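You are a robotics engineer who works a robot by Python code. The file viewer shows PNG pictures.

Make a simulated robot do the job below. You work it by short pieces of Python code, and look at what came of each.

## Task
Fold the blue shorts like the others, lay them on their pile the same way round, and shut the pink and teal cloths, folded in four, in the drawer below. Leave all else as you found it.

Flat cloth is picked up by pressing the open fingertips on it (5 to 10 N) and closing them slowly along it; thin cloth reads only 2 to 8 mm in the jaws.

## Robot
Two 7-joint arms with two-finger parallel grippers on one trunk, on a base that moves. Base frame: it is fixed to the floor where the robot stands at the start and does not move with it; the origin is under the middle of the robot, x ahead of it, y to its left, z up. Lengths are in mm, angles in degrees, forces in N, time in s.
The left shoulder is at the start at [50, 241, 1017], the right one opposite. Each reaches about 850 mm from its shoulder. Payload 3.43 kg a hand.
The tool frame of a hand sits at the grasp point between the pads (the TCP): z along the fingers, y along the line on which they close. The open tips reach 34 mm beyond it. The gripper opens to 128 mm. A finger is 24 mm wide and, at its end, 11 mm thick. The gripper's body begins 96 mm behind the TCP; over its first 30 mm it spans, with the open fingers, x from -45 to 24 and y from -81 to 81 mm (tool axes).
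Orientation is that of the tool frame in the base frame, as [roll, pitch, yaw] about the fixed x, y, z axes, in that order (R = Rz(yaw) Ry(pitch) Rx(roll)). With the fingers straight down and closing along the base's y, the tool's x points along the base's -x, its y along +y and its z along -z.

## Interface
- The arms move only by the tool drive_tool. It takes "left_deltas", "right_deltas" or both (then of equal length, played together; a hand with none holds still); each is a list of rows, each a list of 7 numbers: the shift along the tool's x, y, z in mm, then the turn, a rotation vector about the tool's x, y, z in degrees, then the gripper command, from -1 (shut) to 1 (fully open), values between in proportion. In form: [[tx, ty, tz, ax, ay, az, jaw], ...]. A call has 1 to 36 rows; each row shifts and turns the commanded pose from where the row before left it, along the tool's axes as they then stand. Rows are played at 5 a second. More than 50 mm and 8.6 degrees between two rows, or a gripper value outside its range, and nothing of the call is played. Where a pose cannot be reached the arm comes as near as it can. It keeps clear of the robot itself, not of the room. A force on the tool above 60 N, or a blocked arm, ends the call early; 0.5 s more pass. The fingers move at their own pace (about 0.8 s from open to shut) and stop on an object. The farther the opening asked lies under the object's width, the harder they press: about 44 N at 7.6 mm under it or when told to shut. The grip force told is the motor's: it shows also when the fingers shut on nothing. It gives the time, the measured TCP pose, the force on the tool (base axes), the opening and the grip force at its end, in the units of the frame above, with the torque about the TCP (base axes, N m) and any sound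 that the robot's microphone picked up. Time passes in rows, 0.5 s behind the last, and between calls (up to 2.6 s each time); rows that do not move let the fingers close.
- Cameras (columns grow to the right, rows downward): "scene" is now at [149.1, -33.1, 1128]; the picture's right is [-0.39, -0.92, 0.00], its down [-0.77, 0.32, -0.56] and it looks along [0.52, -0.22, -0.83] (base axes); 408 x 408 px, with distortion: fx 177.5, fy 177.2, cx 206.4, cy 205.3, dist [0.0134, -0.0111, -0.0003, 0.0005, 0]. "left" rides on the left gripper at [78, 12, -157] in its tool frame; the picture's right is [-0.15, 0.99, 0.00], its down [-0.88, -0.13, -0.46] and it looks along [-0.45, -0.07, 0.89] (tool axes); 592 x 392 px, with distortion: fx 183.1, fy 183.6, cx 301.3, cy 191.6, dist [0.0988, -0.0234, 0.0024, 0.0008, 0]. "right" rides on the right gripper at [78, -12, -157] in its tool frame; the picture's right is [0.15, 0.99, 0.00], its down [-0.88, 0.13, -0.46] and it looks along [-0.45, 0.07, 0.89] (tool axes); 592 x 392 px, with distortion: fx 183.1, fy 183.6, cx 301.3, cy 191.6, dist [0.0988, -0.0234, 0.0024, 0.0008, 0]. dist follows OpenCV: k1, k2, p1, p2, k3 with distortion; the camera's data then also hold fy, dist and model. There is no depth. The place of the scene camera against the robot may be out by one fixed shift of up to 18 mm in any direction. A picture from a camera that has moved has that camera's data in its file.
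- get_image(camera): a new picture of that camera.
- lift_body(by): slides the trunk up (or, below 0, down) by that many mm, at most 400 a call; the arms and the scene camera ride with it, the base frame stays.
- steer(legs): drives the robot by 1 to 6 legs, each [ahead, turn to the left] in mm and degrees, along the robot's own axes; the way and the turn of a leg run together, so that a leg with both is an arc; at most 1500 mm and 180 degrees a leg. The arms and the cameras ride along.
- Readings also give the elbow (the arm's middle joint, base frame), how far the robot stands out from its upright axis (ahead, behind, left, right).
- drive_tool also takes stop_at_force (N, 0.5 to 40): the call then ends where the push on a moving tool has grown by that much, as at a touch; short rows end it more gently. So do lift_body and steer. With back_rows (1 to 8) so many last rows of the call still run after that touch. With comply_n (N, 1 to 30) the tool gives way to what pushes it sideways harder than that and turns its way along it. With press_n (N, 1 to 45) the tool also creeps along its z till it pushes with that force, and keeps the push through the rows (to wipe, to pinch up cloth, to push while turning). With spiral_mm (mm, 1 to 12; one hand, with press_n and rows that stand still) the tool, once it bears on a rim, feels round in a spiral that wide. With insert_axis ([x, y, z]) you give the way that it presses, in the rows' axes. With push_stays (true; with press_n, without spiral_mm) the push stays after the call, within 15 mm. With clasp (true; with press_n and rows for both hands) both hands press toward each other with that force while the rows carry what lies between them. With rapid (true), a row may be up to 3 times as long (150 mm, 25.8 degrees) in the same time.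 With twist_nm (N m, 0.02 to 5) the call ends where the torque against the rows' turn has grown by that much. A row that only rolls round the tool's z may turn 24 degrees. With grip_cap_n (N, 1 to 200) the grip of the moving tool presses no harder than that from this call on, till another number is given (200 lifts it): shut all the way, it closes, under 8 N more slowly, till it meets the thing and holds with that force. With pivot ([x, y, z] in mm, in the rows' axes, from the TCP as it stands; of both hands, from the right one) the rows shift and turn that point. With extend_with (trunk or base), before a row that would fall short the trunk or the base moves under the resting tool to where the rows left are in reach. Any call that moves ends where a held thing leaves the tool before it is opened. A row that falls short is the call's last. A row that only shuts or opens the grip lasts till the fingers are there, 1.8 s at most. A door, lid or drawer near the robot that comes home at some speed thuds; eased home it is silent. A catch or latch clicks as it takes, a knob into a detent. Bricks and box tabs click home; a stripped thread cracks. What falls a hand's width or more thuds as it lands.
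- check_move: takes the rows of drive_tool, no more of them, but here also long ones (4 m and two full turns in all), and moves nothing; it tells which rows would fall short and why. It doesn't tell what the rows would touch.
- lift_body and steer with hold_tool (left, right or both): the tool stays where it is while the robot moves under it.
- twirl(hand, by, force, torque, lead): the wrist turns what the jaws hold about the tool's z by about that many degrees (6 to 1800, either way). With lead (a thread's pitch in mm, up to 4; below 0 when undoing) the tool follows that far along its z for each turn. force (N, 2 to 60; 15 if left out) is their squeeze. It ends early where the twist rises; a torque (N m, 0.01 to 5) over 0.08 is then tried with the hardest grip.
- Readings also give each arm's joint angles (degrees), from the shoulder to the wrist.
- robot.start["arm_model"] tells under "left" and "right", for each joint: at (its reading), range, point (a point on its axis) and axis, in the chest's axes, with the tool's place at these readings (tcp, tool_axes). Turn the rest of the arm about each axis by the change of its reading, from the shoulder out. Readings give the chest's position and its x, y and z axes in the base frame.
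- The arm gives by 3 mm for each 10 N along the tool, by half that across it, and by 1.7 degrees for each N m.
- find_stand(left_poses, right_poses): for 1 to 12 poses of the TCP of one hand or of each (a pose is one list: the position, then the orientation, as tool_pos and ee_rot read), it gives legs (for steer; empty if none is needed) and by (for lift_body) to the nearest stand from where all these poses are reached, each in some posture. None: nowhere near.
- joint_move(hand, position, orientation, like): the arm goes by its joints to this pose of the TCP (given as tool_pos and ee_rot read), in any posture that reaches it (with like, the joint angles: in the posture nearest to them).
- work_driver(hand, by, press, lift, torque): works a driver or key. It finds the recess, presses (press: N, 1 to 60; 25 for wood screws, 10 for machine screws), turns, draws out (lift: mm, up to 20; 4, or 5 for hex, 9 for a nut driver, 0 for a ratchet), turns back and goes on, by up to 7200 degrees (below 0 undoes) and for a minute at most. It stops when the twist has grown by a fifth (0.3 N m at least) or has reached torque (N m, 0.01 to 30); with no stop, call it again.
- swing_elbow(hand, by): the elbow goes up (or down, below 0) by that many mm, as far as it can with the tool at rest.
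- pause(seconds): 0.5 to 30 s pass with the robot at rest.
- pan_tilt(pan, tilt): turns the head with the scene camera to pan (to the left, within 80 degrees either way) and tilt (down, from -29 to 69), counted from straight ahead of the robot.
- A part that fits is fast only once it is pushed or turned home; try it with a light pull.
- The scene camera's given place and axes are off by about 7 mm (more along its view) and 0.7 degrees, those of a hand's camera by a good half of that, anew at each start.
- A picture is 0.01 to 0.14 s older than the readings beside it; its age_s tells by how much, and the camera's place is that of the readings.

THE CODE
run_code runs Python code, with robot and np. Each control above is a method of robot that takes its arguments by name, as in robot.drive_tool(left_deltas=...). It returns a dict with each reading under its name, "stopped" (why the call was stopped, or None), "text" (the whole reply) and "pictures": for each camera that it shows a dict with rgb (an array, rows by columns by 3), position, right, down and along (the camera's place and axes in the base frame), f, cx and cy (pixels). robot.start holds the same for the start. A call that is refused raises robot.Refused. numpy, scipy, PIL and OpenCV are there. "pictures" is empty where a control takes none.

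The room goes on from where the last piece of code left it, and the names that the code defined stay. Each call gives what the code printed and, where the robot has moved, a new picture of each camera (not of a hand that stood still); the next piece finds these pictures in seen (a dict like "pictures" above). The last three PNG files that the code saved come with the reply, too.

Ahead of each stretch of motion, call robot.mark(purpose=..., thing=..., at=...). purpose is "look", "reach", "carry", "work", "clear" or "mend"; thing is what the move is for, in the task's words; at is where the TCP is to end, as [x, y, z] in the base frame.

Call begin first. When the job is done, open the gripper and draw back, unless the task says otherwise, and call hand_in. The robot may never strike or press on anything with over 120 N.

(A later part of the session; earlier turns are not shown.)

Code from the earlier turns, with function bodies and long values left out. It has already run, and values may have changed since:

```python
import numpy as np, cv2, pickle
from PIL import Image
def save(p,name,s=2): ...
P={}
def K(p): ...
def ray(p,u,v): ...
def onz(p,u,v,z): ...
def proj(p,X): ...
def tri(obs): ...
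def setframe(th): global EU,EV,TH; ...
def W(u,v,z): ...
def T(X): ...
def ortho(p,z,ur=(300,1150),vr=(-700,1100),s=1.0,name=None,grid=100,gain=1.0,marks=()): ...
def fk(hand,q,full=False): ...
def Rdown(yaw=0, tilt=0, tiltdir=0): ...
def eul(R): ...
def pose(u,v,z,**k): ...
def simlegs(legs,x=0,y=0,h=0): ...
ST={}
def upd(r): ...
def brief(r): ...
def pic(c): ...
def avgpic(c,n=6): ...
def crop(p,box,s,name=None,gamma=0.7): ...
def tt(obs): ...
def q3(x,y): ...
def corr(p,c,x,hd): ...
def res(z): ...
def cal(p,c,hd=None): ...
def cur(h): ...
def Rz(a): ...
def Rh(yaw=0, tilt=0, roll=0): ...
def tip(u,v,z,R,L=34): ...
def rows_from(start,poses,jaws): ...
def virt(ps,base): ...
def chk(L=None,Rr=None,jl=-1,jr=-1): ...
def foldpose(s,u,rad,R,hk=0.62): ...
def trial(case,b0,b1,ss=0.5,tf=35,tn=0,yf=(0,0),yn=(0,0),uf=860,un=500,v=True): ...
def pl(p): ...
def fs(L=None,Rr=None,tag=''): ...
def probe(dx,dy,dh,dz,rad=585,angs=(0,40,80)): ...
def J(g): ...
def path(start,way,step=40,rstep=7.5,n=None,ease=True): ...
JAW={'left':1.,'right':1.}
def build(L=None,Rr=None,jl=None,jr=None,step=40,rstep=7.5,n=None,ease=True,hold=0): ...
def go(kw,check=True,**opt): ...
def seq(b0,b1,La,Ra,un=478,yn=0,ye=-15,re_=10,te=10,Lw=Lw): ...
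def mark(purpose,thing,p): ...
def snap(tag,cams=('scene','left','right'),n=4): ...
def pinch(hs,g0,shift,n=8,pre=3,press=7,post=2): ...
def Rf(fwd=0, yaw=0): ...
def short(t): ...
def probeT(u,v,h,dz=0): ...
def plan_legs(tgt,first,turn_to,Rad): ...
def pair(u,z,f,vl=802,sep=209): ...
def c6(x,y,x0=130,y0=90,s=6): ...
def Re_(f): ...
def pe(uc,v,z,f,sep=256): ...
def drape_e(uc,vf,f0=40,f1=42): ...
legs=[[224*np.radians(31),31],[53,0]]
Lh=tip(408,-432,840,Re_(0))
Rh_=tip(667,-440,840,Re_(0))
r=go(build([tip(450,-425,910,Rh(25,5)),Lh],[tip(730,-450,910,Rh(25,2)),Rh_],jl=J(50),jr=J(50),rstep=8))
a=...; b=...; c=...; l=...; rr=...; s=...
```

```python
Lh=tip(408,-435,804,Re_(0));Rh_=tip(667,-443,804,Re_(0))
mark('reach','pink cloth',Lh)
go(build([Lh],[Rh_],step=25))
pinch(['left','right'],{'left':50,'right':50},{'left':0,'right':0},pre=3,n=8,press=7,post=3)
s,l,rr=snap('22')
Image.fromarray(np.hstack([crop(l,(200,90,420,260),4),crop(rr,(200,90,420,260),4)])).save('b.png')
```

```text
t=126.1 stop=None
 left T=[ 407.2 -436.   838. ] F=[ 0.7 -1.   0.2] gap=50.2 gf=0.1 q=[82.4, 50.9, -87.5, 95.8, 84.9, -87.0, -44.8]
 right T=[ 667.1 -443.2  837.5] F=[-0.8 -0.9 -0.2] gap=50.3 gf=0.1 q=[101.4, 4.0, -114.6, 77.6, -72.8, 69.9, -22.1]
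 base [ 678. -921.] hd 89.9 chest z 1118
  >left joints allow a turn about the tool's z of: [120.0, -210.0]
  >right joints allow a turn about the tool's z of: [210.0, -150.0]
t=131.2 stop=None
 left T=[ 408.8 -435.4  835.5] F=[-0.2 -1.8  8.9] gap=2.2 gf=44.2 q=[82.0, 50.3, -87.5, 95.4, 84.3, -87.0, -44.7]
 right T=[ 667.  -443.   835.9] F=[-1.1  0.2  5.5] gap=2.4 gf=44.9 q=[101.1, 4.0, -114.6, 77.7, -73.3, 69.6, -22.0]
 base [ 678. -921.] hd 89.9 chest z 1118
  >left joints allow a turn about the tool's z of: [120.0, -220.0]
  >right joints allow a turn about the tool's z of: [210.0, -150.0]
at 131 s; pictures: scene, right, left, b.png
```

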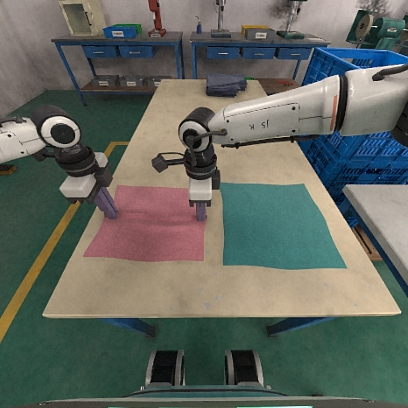

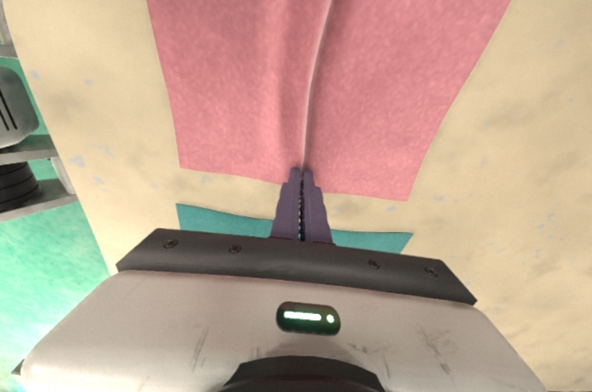

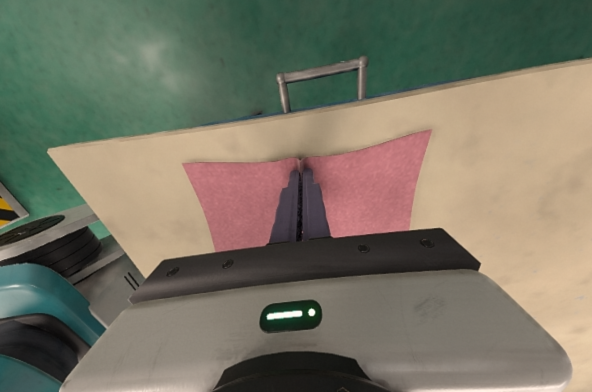

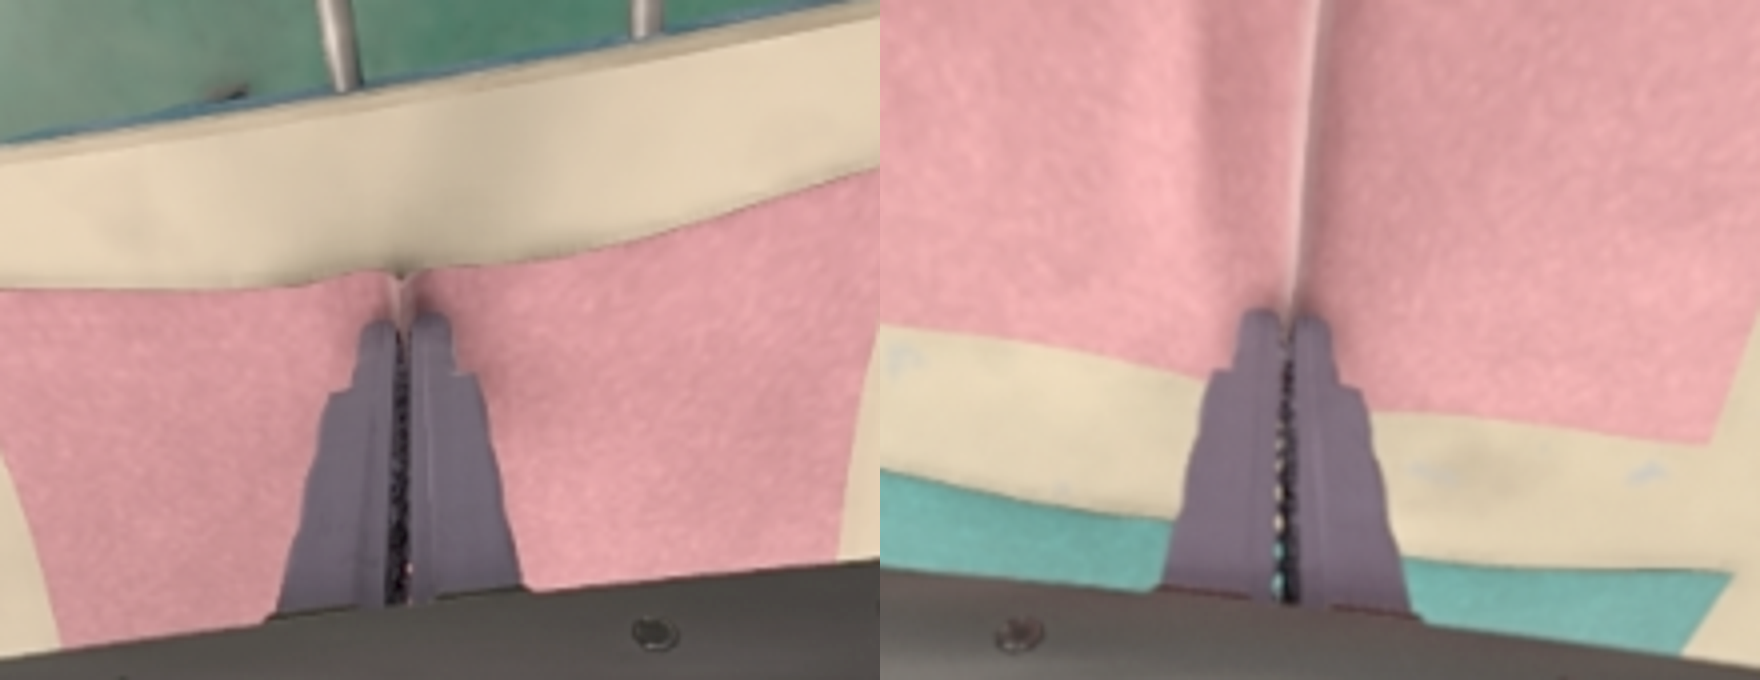

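```python
a=ortho(s,793,ur=(330,760),vr=(-650,-230),s=1.4,grid=50);b=ortho(l,793,ur=(330,760),vr=(-650,-230),s=1.4,grid=50);c=ortho(rr,793,ur=(330,760),vr=(-650,-230),s=1.4,grid=50)
Image.fromarray(np.hstack([a,b,c])).save('a.png')
print('near/far corners L',T(onz(l,183,162,793)),T(onz(l,431,129.5,793)),'R',T(onz(rr,180.5,167.5,793)),T(onz(rr,407,201,793)))
def pe(uc,v,z,f,sep=258): return tip(uc-sep/2,v,z,Re_(f)),tip(uc+sep/2,v,z,Re_(f))
w=[pe(537,-436,900,5),pe(525,-390,960,22),pe(505,-306,952,40)]
mark('work','pink cloth, first fold',pe(505,-466,818,42)[0])
r=go(build([a for a,b in w],[b for a,b in w],step=25,hold=2))
if r:
    s,l,rr=snap('23');crop(s,(70,90,250,270),6,'b.png')
```

```text
near/far corners L [ 375.40264768 -561.55494699  793.        ] [ 381.08573932 -299.23079097  793.        ] R [ 679.61019714 -575.80563342  793.        ] [ 685.18046826 -309.19434764  793.        ]
t=134.3 stop=None
 left T=[ 375.  -327.   973.5] F=[ 3.  -1.4 -0.1] gap=2.2 gf=43.9 q=[88.4, 60.4, -81.1, 105.4, 62.7, -69.5, -41.4]
 right T=[ 633.8 -327.6  973.9] F=[ 0.2 -1.   0.6] gap=2.4 gf=44.3 q=[117.3, -1.6, -118.1, 81.2, -99.4, 61.4, -2.0]
 base [ 678. -921.] hd 89.9 chest z 1118
  >left joints allow a turn about the tool's z of: [130.0, -220.0]
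  >right joints allow a turn about the tool's z of: [180.0, -170.0]
at 135 s; pictures: scene, right, left, a.png, b.png
```

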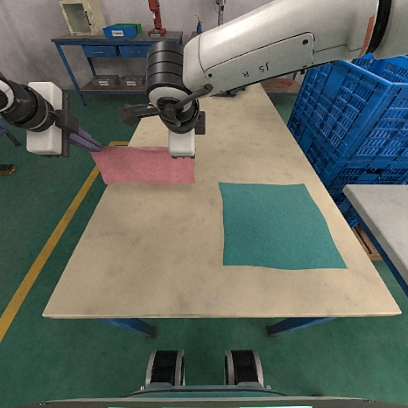

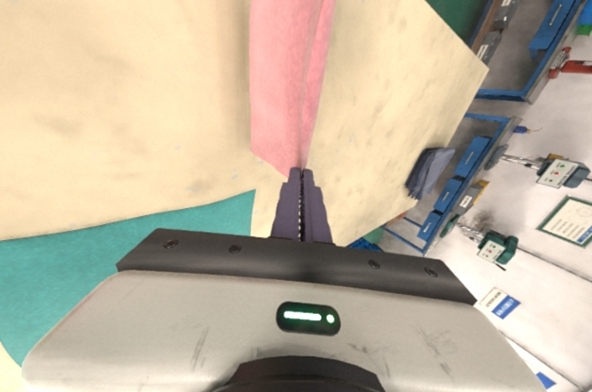

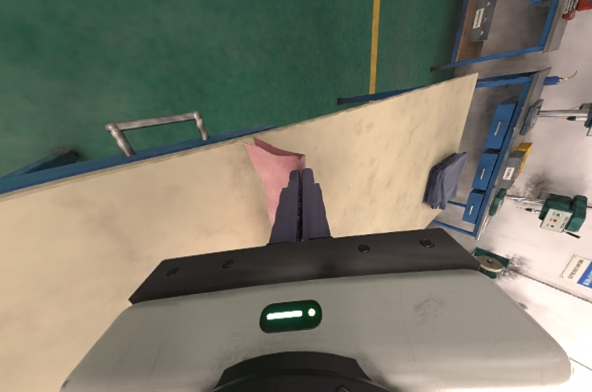

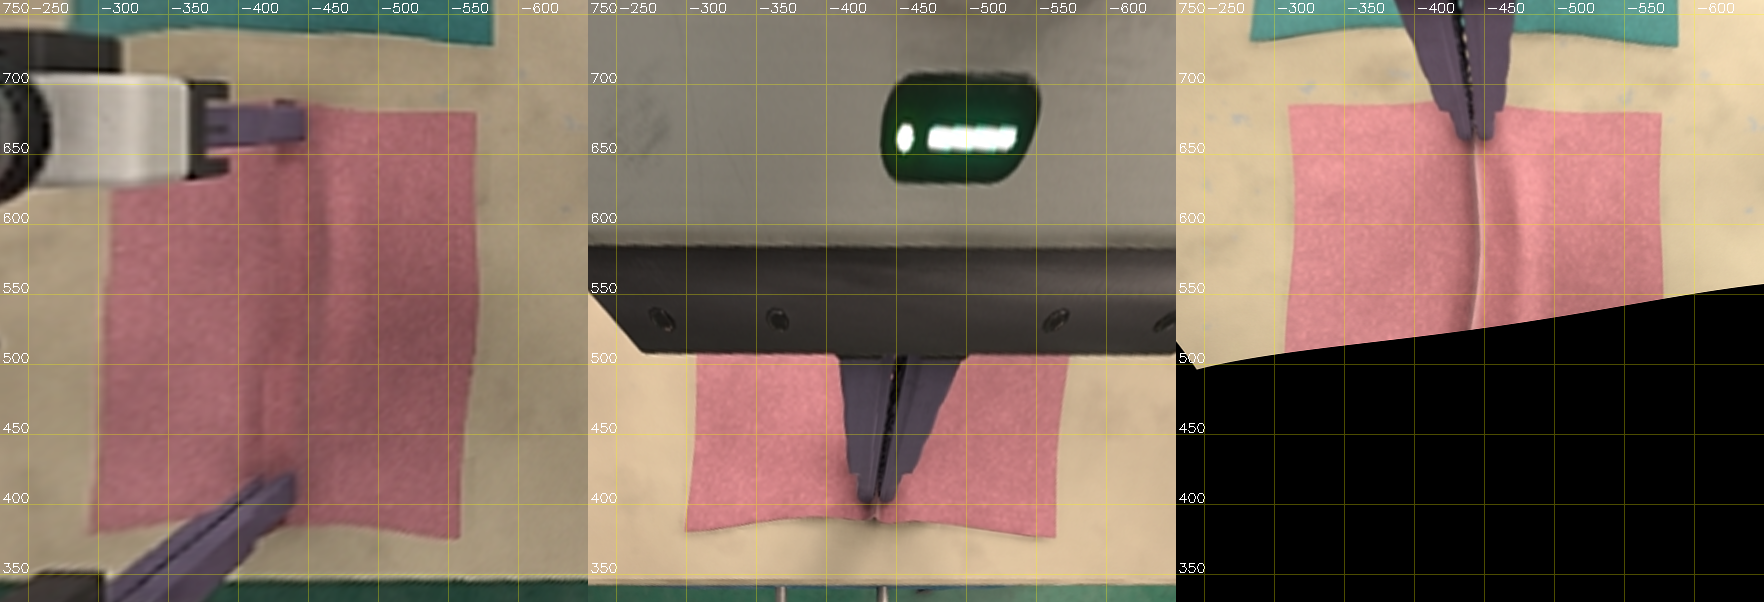

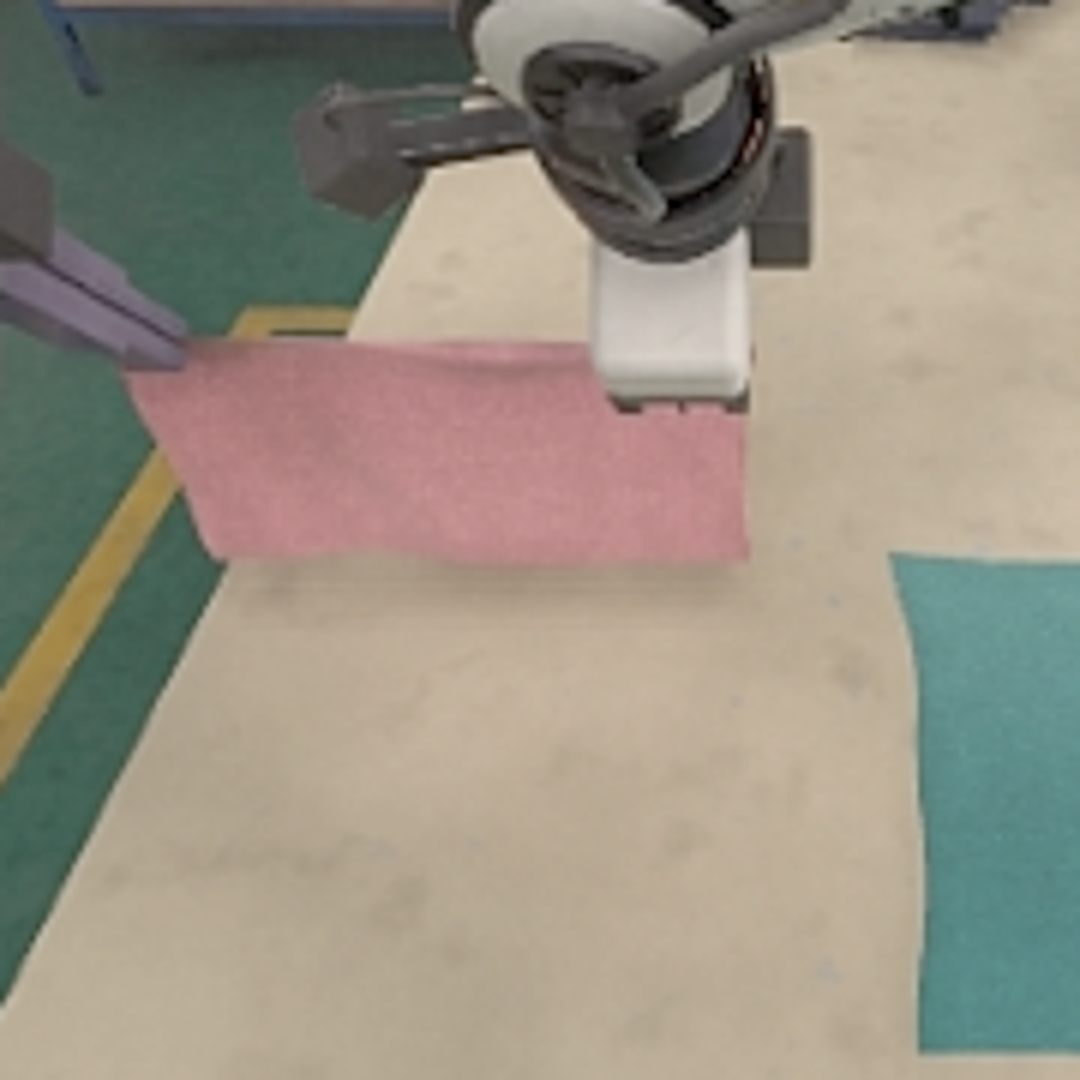

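```python
w=[pe(507,-330,924,40),pe(507,-398,864,42),pe(507,-466,817,44)]
r=go(build([a for a,b in w],[b for a,b in w],step=18))
if r:
    s,l,rr=snap('24');crop(s,(70,130,250,300),6,'b.png')
    Image.fromarray(np.hstack([crop(l,(200,90,420,260),4),crop(rr,(200,90,420,260),4)])).save('a.png')
```

```text
t=140.9 stop=None
 left T=[ 377.6 -489.7  840.9] F=[ 2.8  0.6 -0.3] gap=2.2 gf=44.0 q=[64.7, 81.0, -91.4, 139.2, 22.1, -60.3, -11.1]
 right T=[ 635.7 -489.2  841.6] F=[ 2.5 -0.4  0.6] gap=2.4 gf=44.0 q=[108.9, -9.1, -124.4, 111.9, -125.4, 74.4, 43.8]
 base [ 678. -921.] hd 89.9 chest z 1119
  >left joints allow a turn about the tool's z of: [160.0, -190.0]
  >right joints allow a turn about the tool's z of: [170.0, -40.0]
at 141 s; pictures: scene, right, left, b.png, a.png
```

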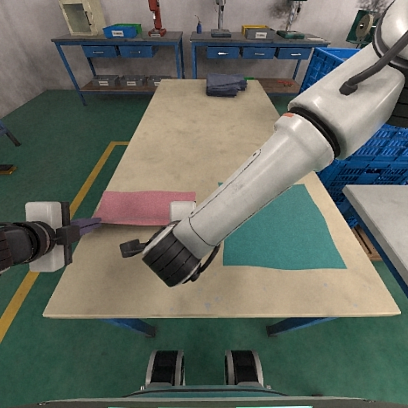

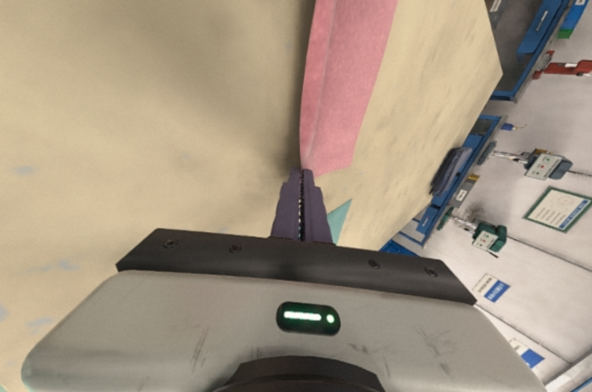

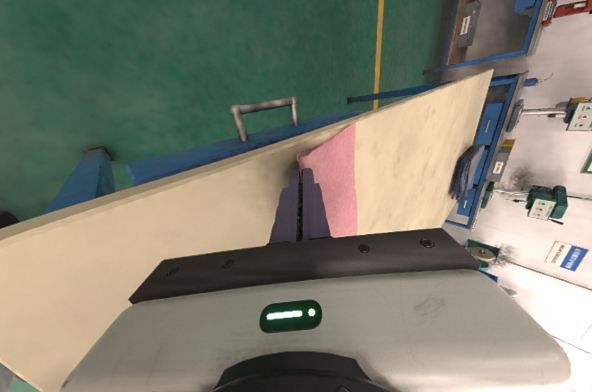

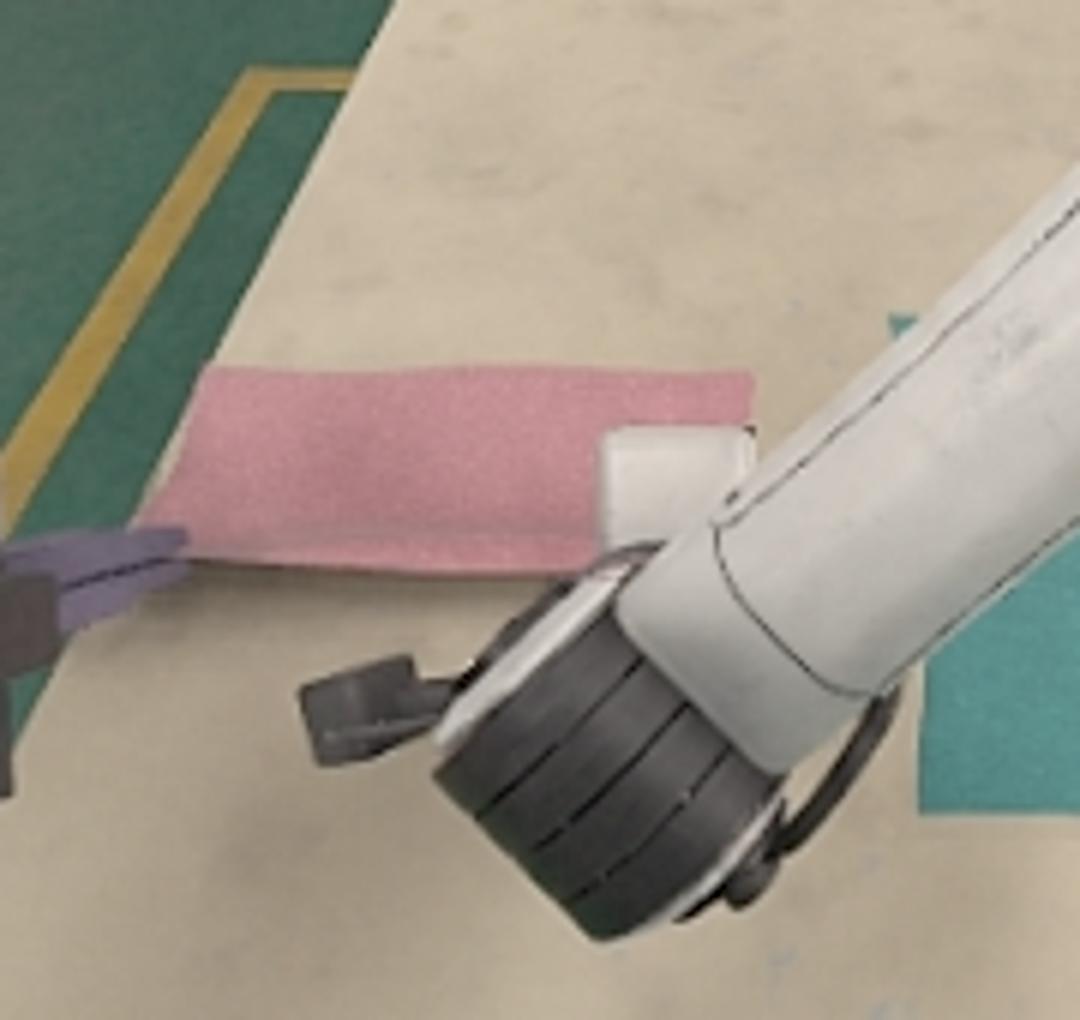

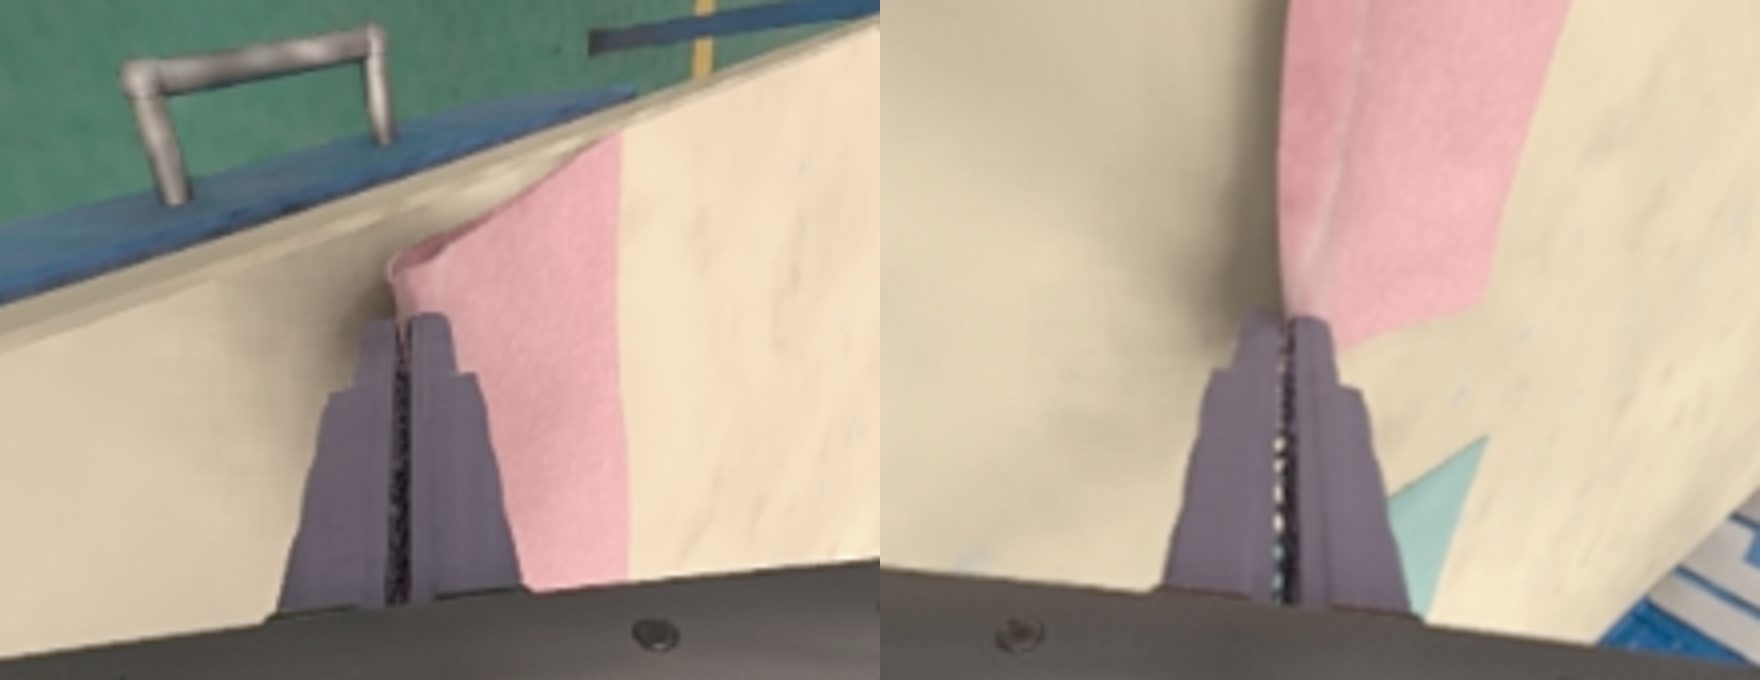

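```python
JAW['left']=JAW['right']=J(14)
w=[pe(507,-496,820,38),pe(540,-505,870,22),pe(720,-465,895,8),(tip(758,-435,840,Re_(0)),tip(1018,-443,840,Re_(0)))]
kw=build([a for a,b in w],[b for a,b in w],jl=[J(14),J(14),J(50),J(50)],jr=[J(14),J(14),J(50),J(50)],step=38,rstep=7)
for k in kw: kw[k]=[[0,0,0,0,0,0,J(14)]]*3+kw[k]
mark('reach','teal cloth',w[-1][0])
r=go(kw)
if r:
    s,l,rr=snap('25')
    a=ortho(s,793,ur=(330,1080),vr=(-650,-230),s=1.3,grid=50);b=ortho(l,793,ur=(330,1080),vr=(-650,-230),s=1.3,grid=50);c=ortho(rr,793,ur=(330,1080),vr=(-650,-230),s=1.3,grid=50)
    Image.fromarray(np.hstack([a,b,c])).save('a.png')
```

```text
t=145.7 stop=None
 left T=[ 758.  -435.3  873.9] F=[ 1.  -1.8  0.5] gap=50.2 gf=0.0 q=[85.9, -5.8, -85.2, 62.0, 84.2, -92.8, -22.3]
 right T=[1018.5 -443.2  872.7] F=[-0.8 -3.8  0. ] gap=50.3 gf=0.1 q=[111.7, 56.1, -121.5, 94.9, -78.8, 75.8, -56.3]
 base [ 678. -921.] hd 89.9 chest z 1118
  >left joints allow a turn about the tool's z of: [150.0, -190.0]
  >right joints allow a turn about the tool's z of: [230.0, -110.0]
at 146 s; pictures: scene, right, left, a.png
```

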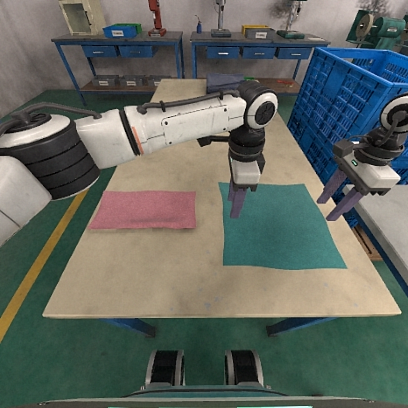

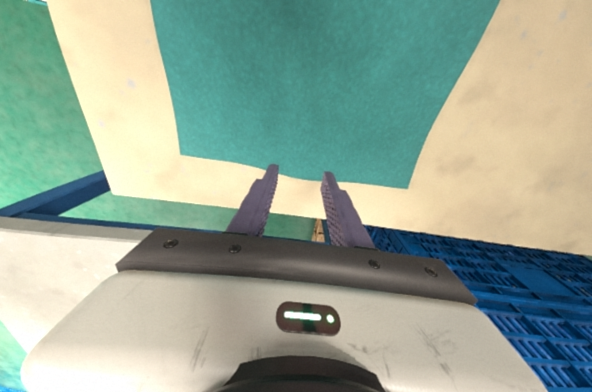

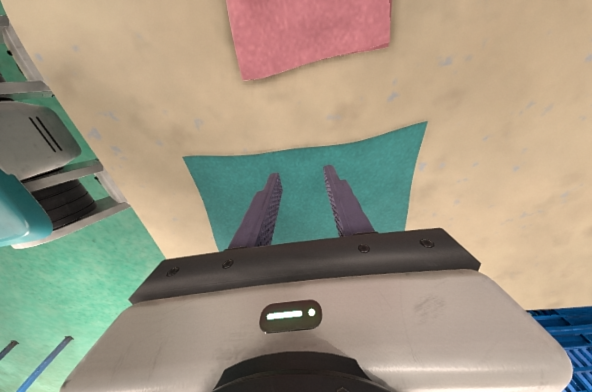

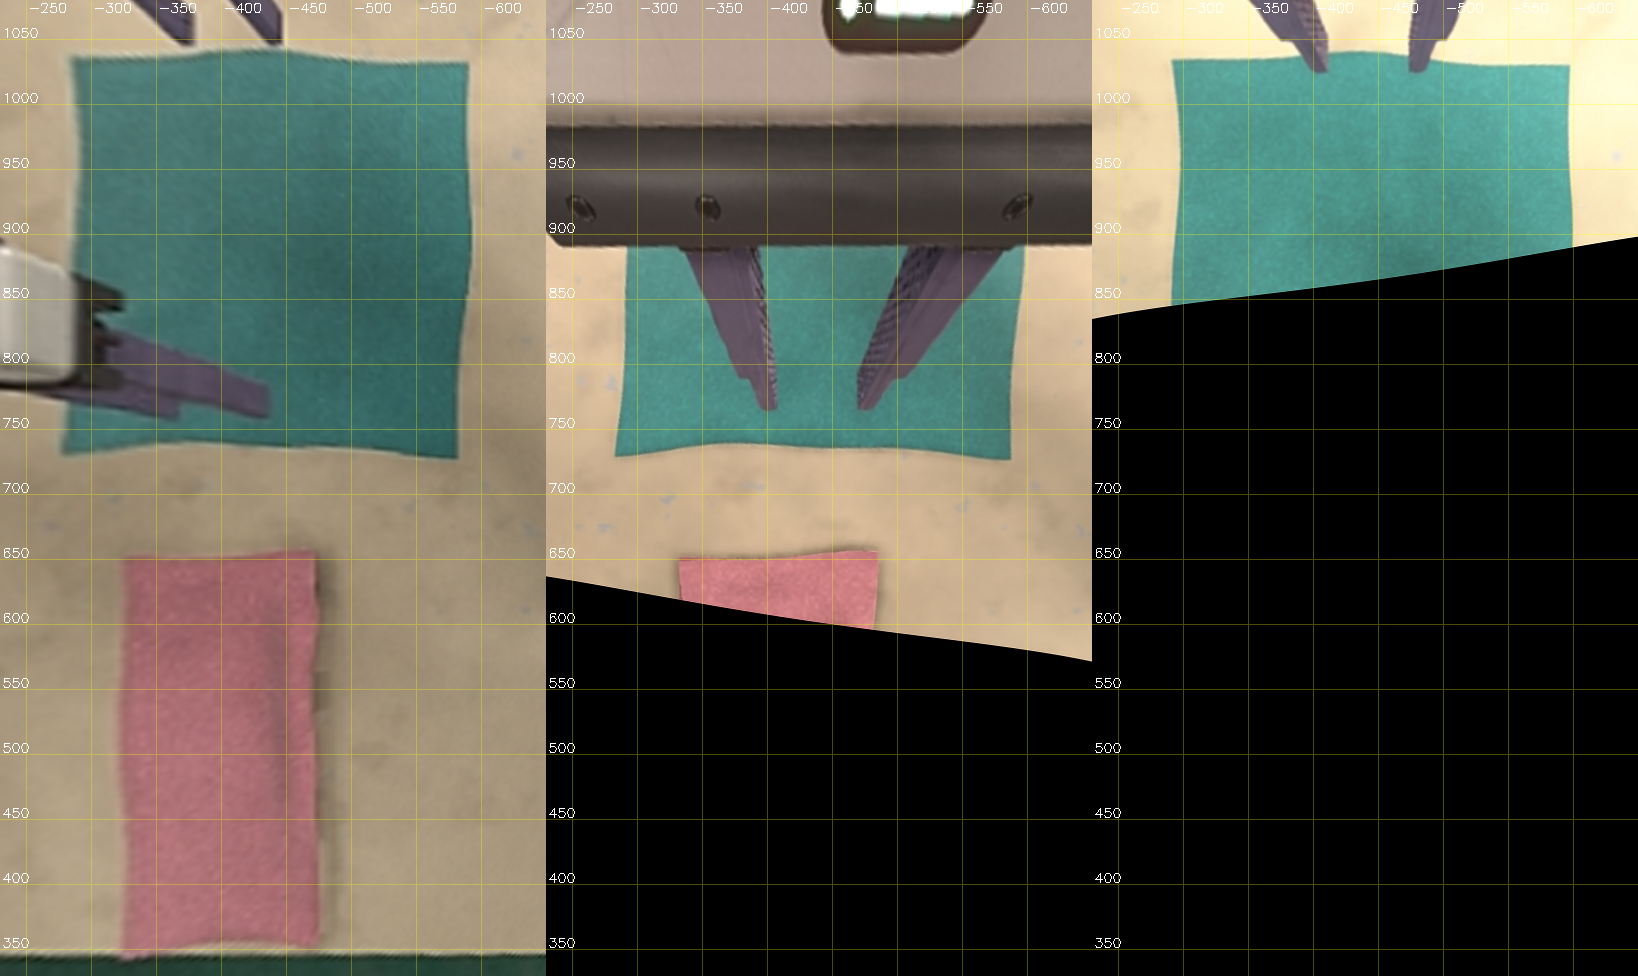

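```python
Lh=tip(758,-435,804,Re_(0));Rh_=tip(1017,-443,804,Re_(0))
mark('reach','teal cloth',Lh)
go(build([Lh],[Rh_],step=25))
r=pinch(['left','right'],{'left':50,'right':50},{'left':0,'right':0},pre=3,n=8,press=7,post=3)
s,l,rr=snap('26')
Image.fromarray(np.hstack([crop(l,(200,90,420,260),4),crop(rr,(200,90,420,260),4)])).save('b.png')
```

```text
t=146.7 stop=None
 left T=[ 757.9 -435.2  838.5] F=[ 1.3  0.2 -0.5] gap=50.2 gf=0.0 q=[82.4, -5.9, -86.9, 61.4, 81.6, -89.8, -22.7]
 right T=[1016.7 -442.5  838. ] F=[-0.2 -0.7  0.8] gap=50.3 gf=0.0 q=[107.5, 54.9, -122.3, 94.4, -81.3, 71.8, -54.7]
 base [ 678. -921.] hd 89.9 chest z 1118
  >left joints allow a turn about the tool's z of: [150.0, -200.0]
  >right joints allow a turn about the tool's z of: [230.0, -110.0]
t=150.0 stop=None
 left T=[ 758.5 -435.8  835.6] F=[ 0.5 -1.3  7.3] gap=2.2 gf=43.7 q=[82.0, -6.0, -87.0, 61.5, 81.1, -89.5, -22.7]
 right T=[1016.5 -442.1  835.8] F=[-0.6 -0.8  6.9] gap=2.4 gf=44.4 q=[106.9, 55.0, -122.1, 94.2, -81.5, 71.2, -54.8]
 base [ 678. -921.] hd 89.9 chest z 1118
  >left joints allow a turn about the tool's z of: [150.0, -200.0]
  >right joints allow a turn about the tool's z of: [230.0, -110.0]
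at 150 s; pictures: scene, right, left, b.png
```

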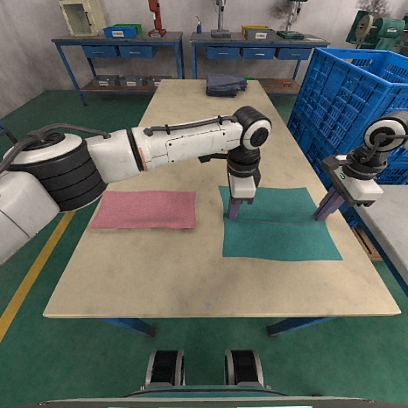

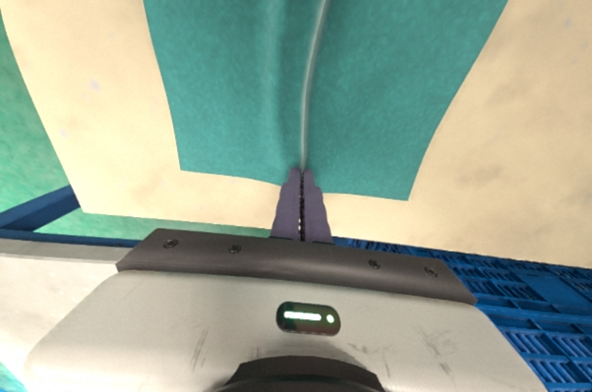

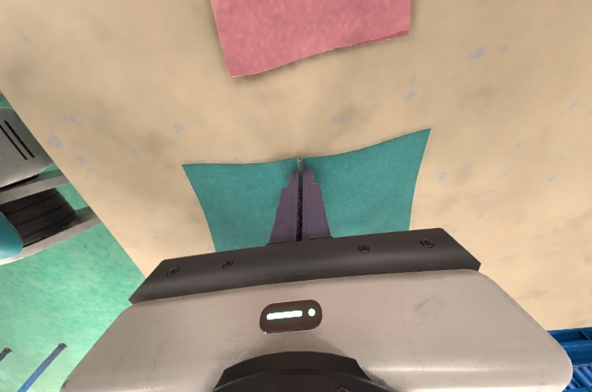

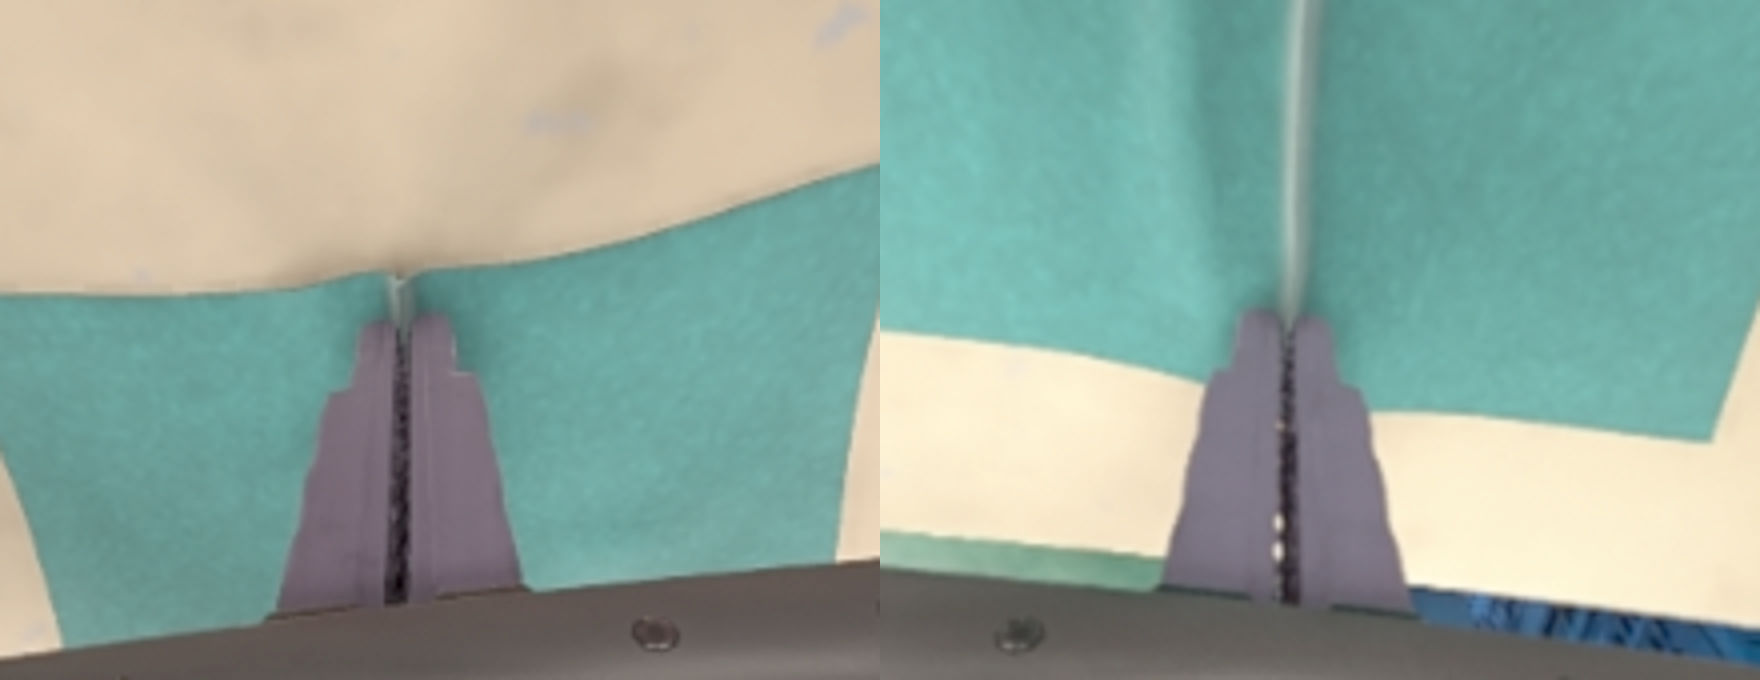

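```python
w=[pe(887,-438,900,4),pe(850,-410,975,15),pe(660,-250,985,38),pe(509,-113,955,56)]
w2=[pe(509,-137,924,54),pe(509,-205,864,50),pe(509,-273,817,46)]
print(short(chk([a for a,b in w+w2],[b for a,b in w+w2])['text']))
mark('work','teal cloth, first fold',w2[-1][0])
r=go(build([a for a,b in w],[b for a,b in w],step=30,hold=2))
if r:
    s,=snap('27',['scene']);crop(s,(70,90,250,270),6,'a.png')
    if min(r['left_finger_gap'],r['right_finger_gap'])>1.5 and r['stopped'] is None:
        r=go(build([a for a,b in w2],[b for a,b in w2],step=18))
        s,l,rr=snap('28');crop(s,(70,90,250,270),6,'b.png')
```

```text
every row is in reach
t=155.9 stop=None
 left T=[ 378.7 -140.8  970.1] F=[ 3.3 -1.3 -0.2] gap=2.2 gf=44.1 q=[84.6, 37.4, -83.0, 63.8, 52.2, -43.3, -50.0]
 right T=[ 637.7 -142.4  968.8] F=[ 2.3 -2.9 -0.7] gap=2.4 gf=43.7 q=[93.4, -17.6, -113.9, 22.9, -112.0, 45.0, -29.5]
 base [ 678. -921.] hd 89.9 chest z 1118
  >left joints allow a turn about the tool's z of: [150.0, -290.0]
  >right joints allow a turn about the tool's z of: [200.0, -120.0]
t=160.0 stop=None
 left T=[ 380.9 -297.3  840.6] F=[ 2.4 -0.3 -0.1] gap=2.2 gf=44.0 q=[71.6, 56.4, -86.6, 99.6, 37.6, -51.2, -27.8]
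 right T=[ 638.3 -296.8  840.5] F=[ 1.4 -1.   1.8] gap=2.4 gf=44.2 q=[97.1, -3.1, -122.2, 75.6, -127.3, 57.6, 11.3]
 base [ 678. -921.] hd 89.9 chest z 1118
  >left joints allow a turn about the tool's z of: [180.0, -290.0]
  >right joints allow a turn about the tool's z of: [190.0, -130.0]
at 160 s; pictures: scene, right, left, a.png, b.png
```

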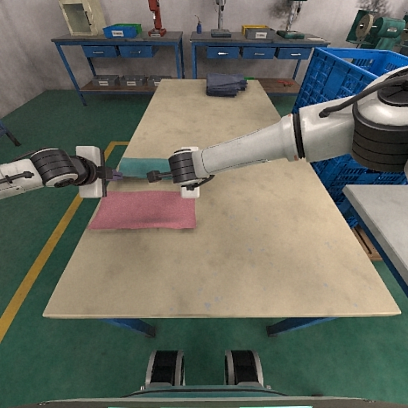

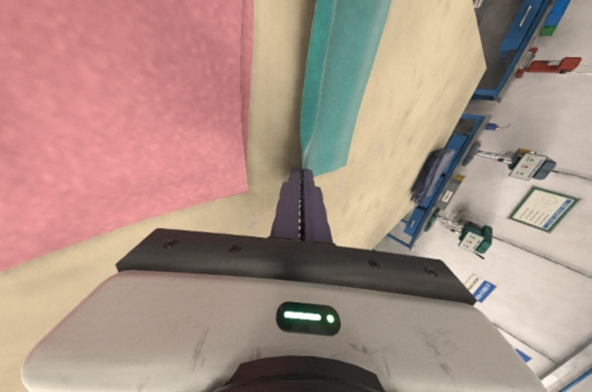

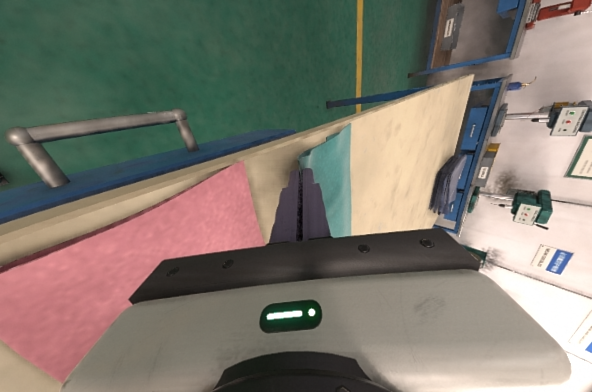

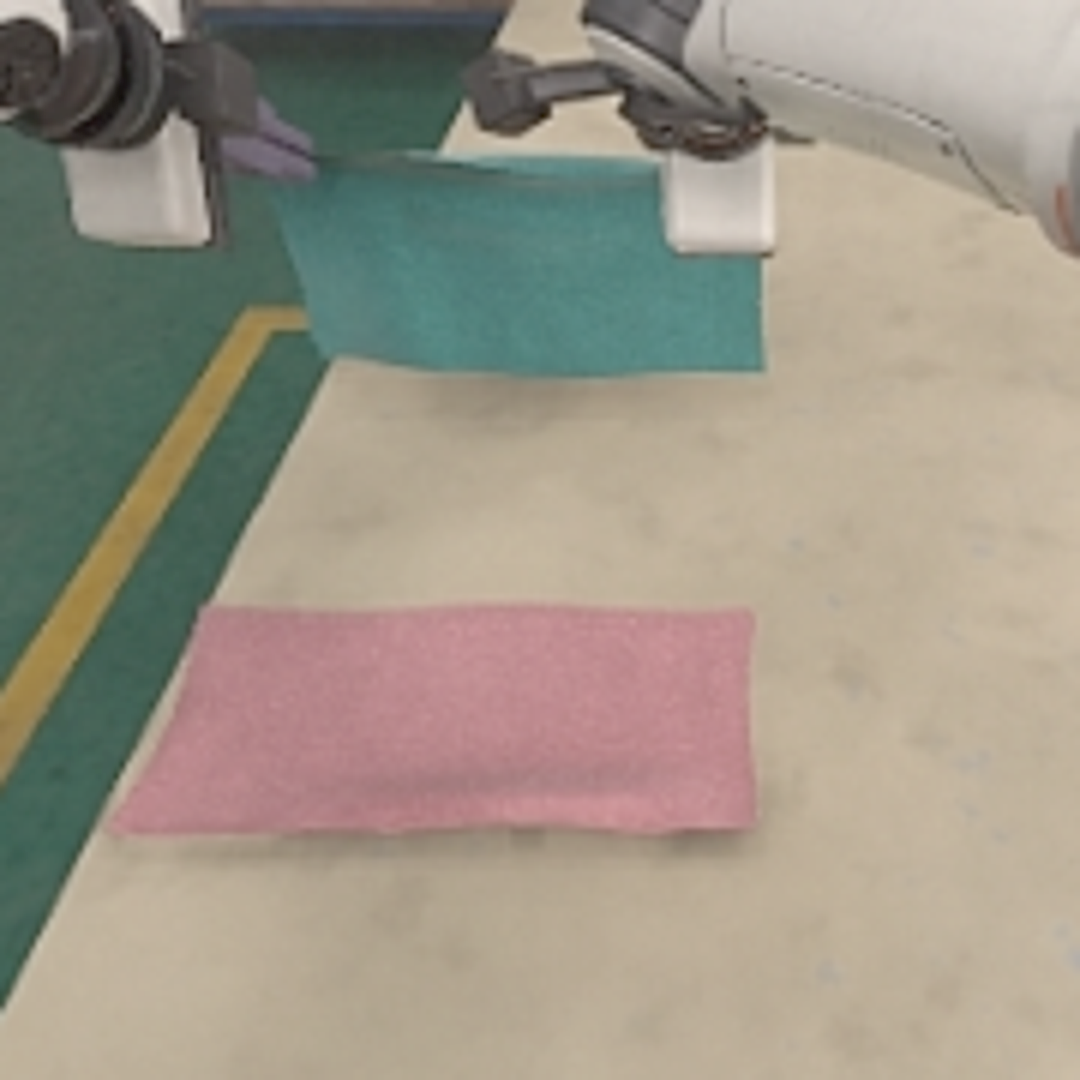

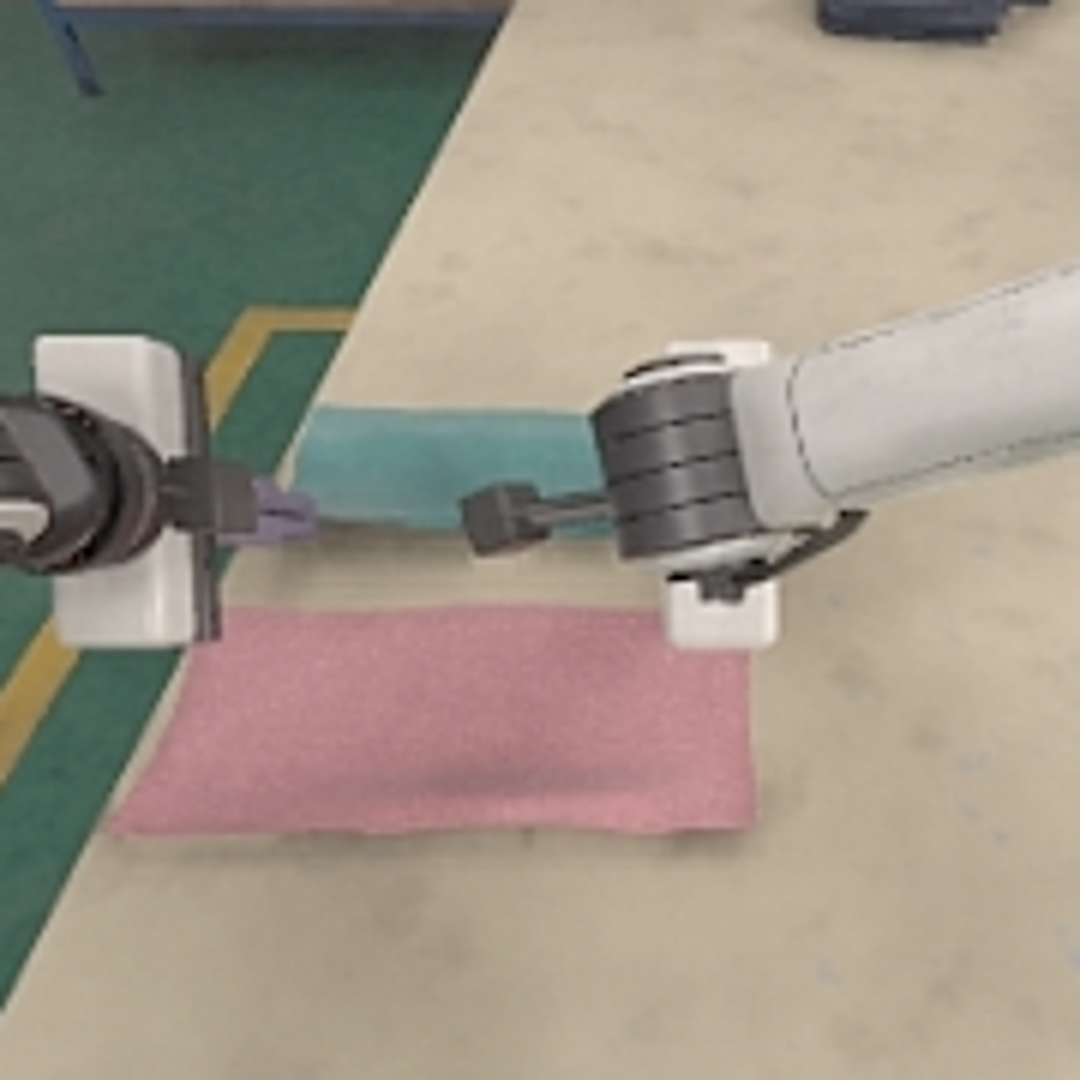

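```python
JAW['left']=JAW['right']=J(14)
w=[pe(509,-301,821,40),pe(530,-330,880,32),(tip(490,-400,950,Re_(22)),tip(780,-430,950,Re_(25)))]
kw=build([a for a,b in w],[b for a,b in w],jl=[J(14),J(14),J(50),J(50)],jr=[J(14),J(14),J(36),J(36)],step=38,rstep=7)
for k in kw: kw[k]=[[0,0,0,0,0,0,J(14)]]*3+kw[k]
mark('clear','teal cloth',w[-1][0])
r=go(kw)
s,l,rr=snap('29')
a=ortho(s,793,ur=(300,720),vr=(-540,-80),s=1.4,grid=50);b=ortho(l,793,ur=(300,720),vr=(-540,-80),s=1.4,grid=50);c=ortho(rr,793,ur=(300,720),vr=(-540,-80),s=1.4,grid=50)
Image.fromarray(np.hstack([a,b,c])).save('a.png')
print('bench',T(onz(P['s19'],407,200,100)).round(),T(onz(P['s19'],370,150,100)).round())
def bar(u,t,L=8,v=-394): return tip(u,v,659,Rf(t),L)
for b in[(-150,-320,0),(-190,-320,0)]:
    sq=[bar(250,30),bar(301.5,30),bar(200,25),bar(100,5),bar(26,-10)]
    print(b,short(chk(None,virt(sq,b))['text']))
```

```text
t=163.5 stop=None
 left T=[ 489.6 -413.   981.8] F=[ 1.4  0.5 -1. ] gap=50.2 gf=0.1 q=[94.8, 45.4, -80.4, 109.5, 78.1, -91.4, -27.1]
 right T=[ 779.4 -445.   980.8] F=[-0.6 -2.8  0.6] gap=36.0 gf=0.0 q=[119.9, 30.9, -108.8, 114.2, -93.0, 73.3, -7.2]
 base [ 678. -921.] hd 89.9 chest z 1118
  >left joints allow a turn about the tool's z of: [140.0, -200.0]
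  >right joints allow a turn about the tool's z of: [180.0, -160.0]
bench [-1778. -2014.   100.] [-1925. -2782.   100.]
(-150, -320, 0) every row is in reach
(-190, -320, 0) every row is in reach
at 163 s; pictures: scene, right, left, a.png
```

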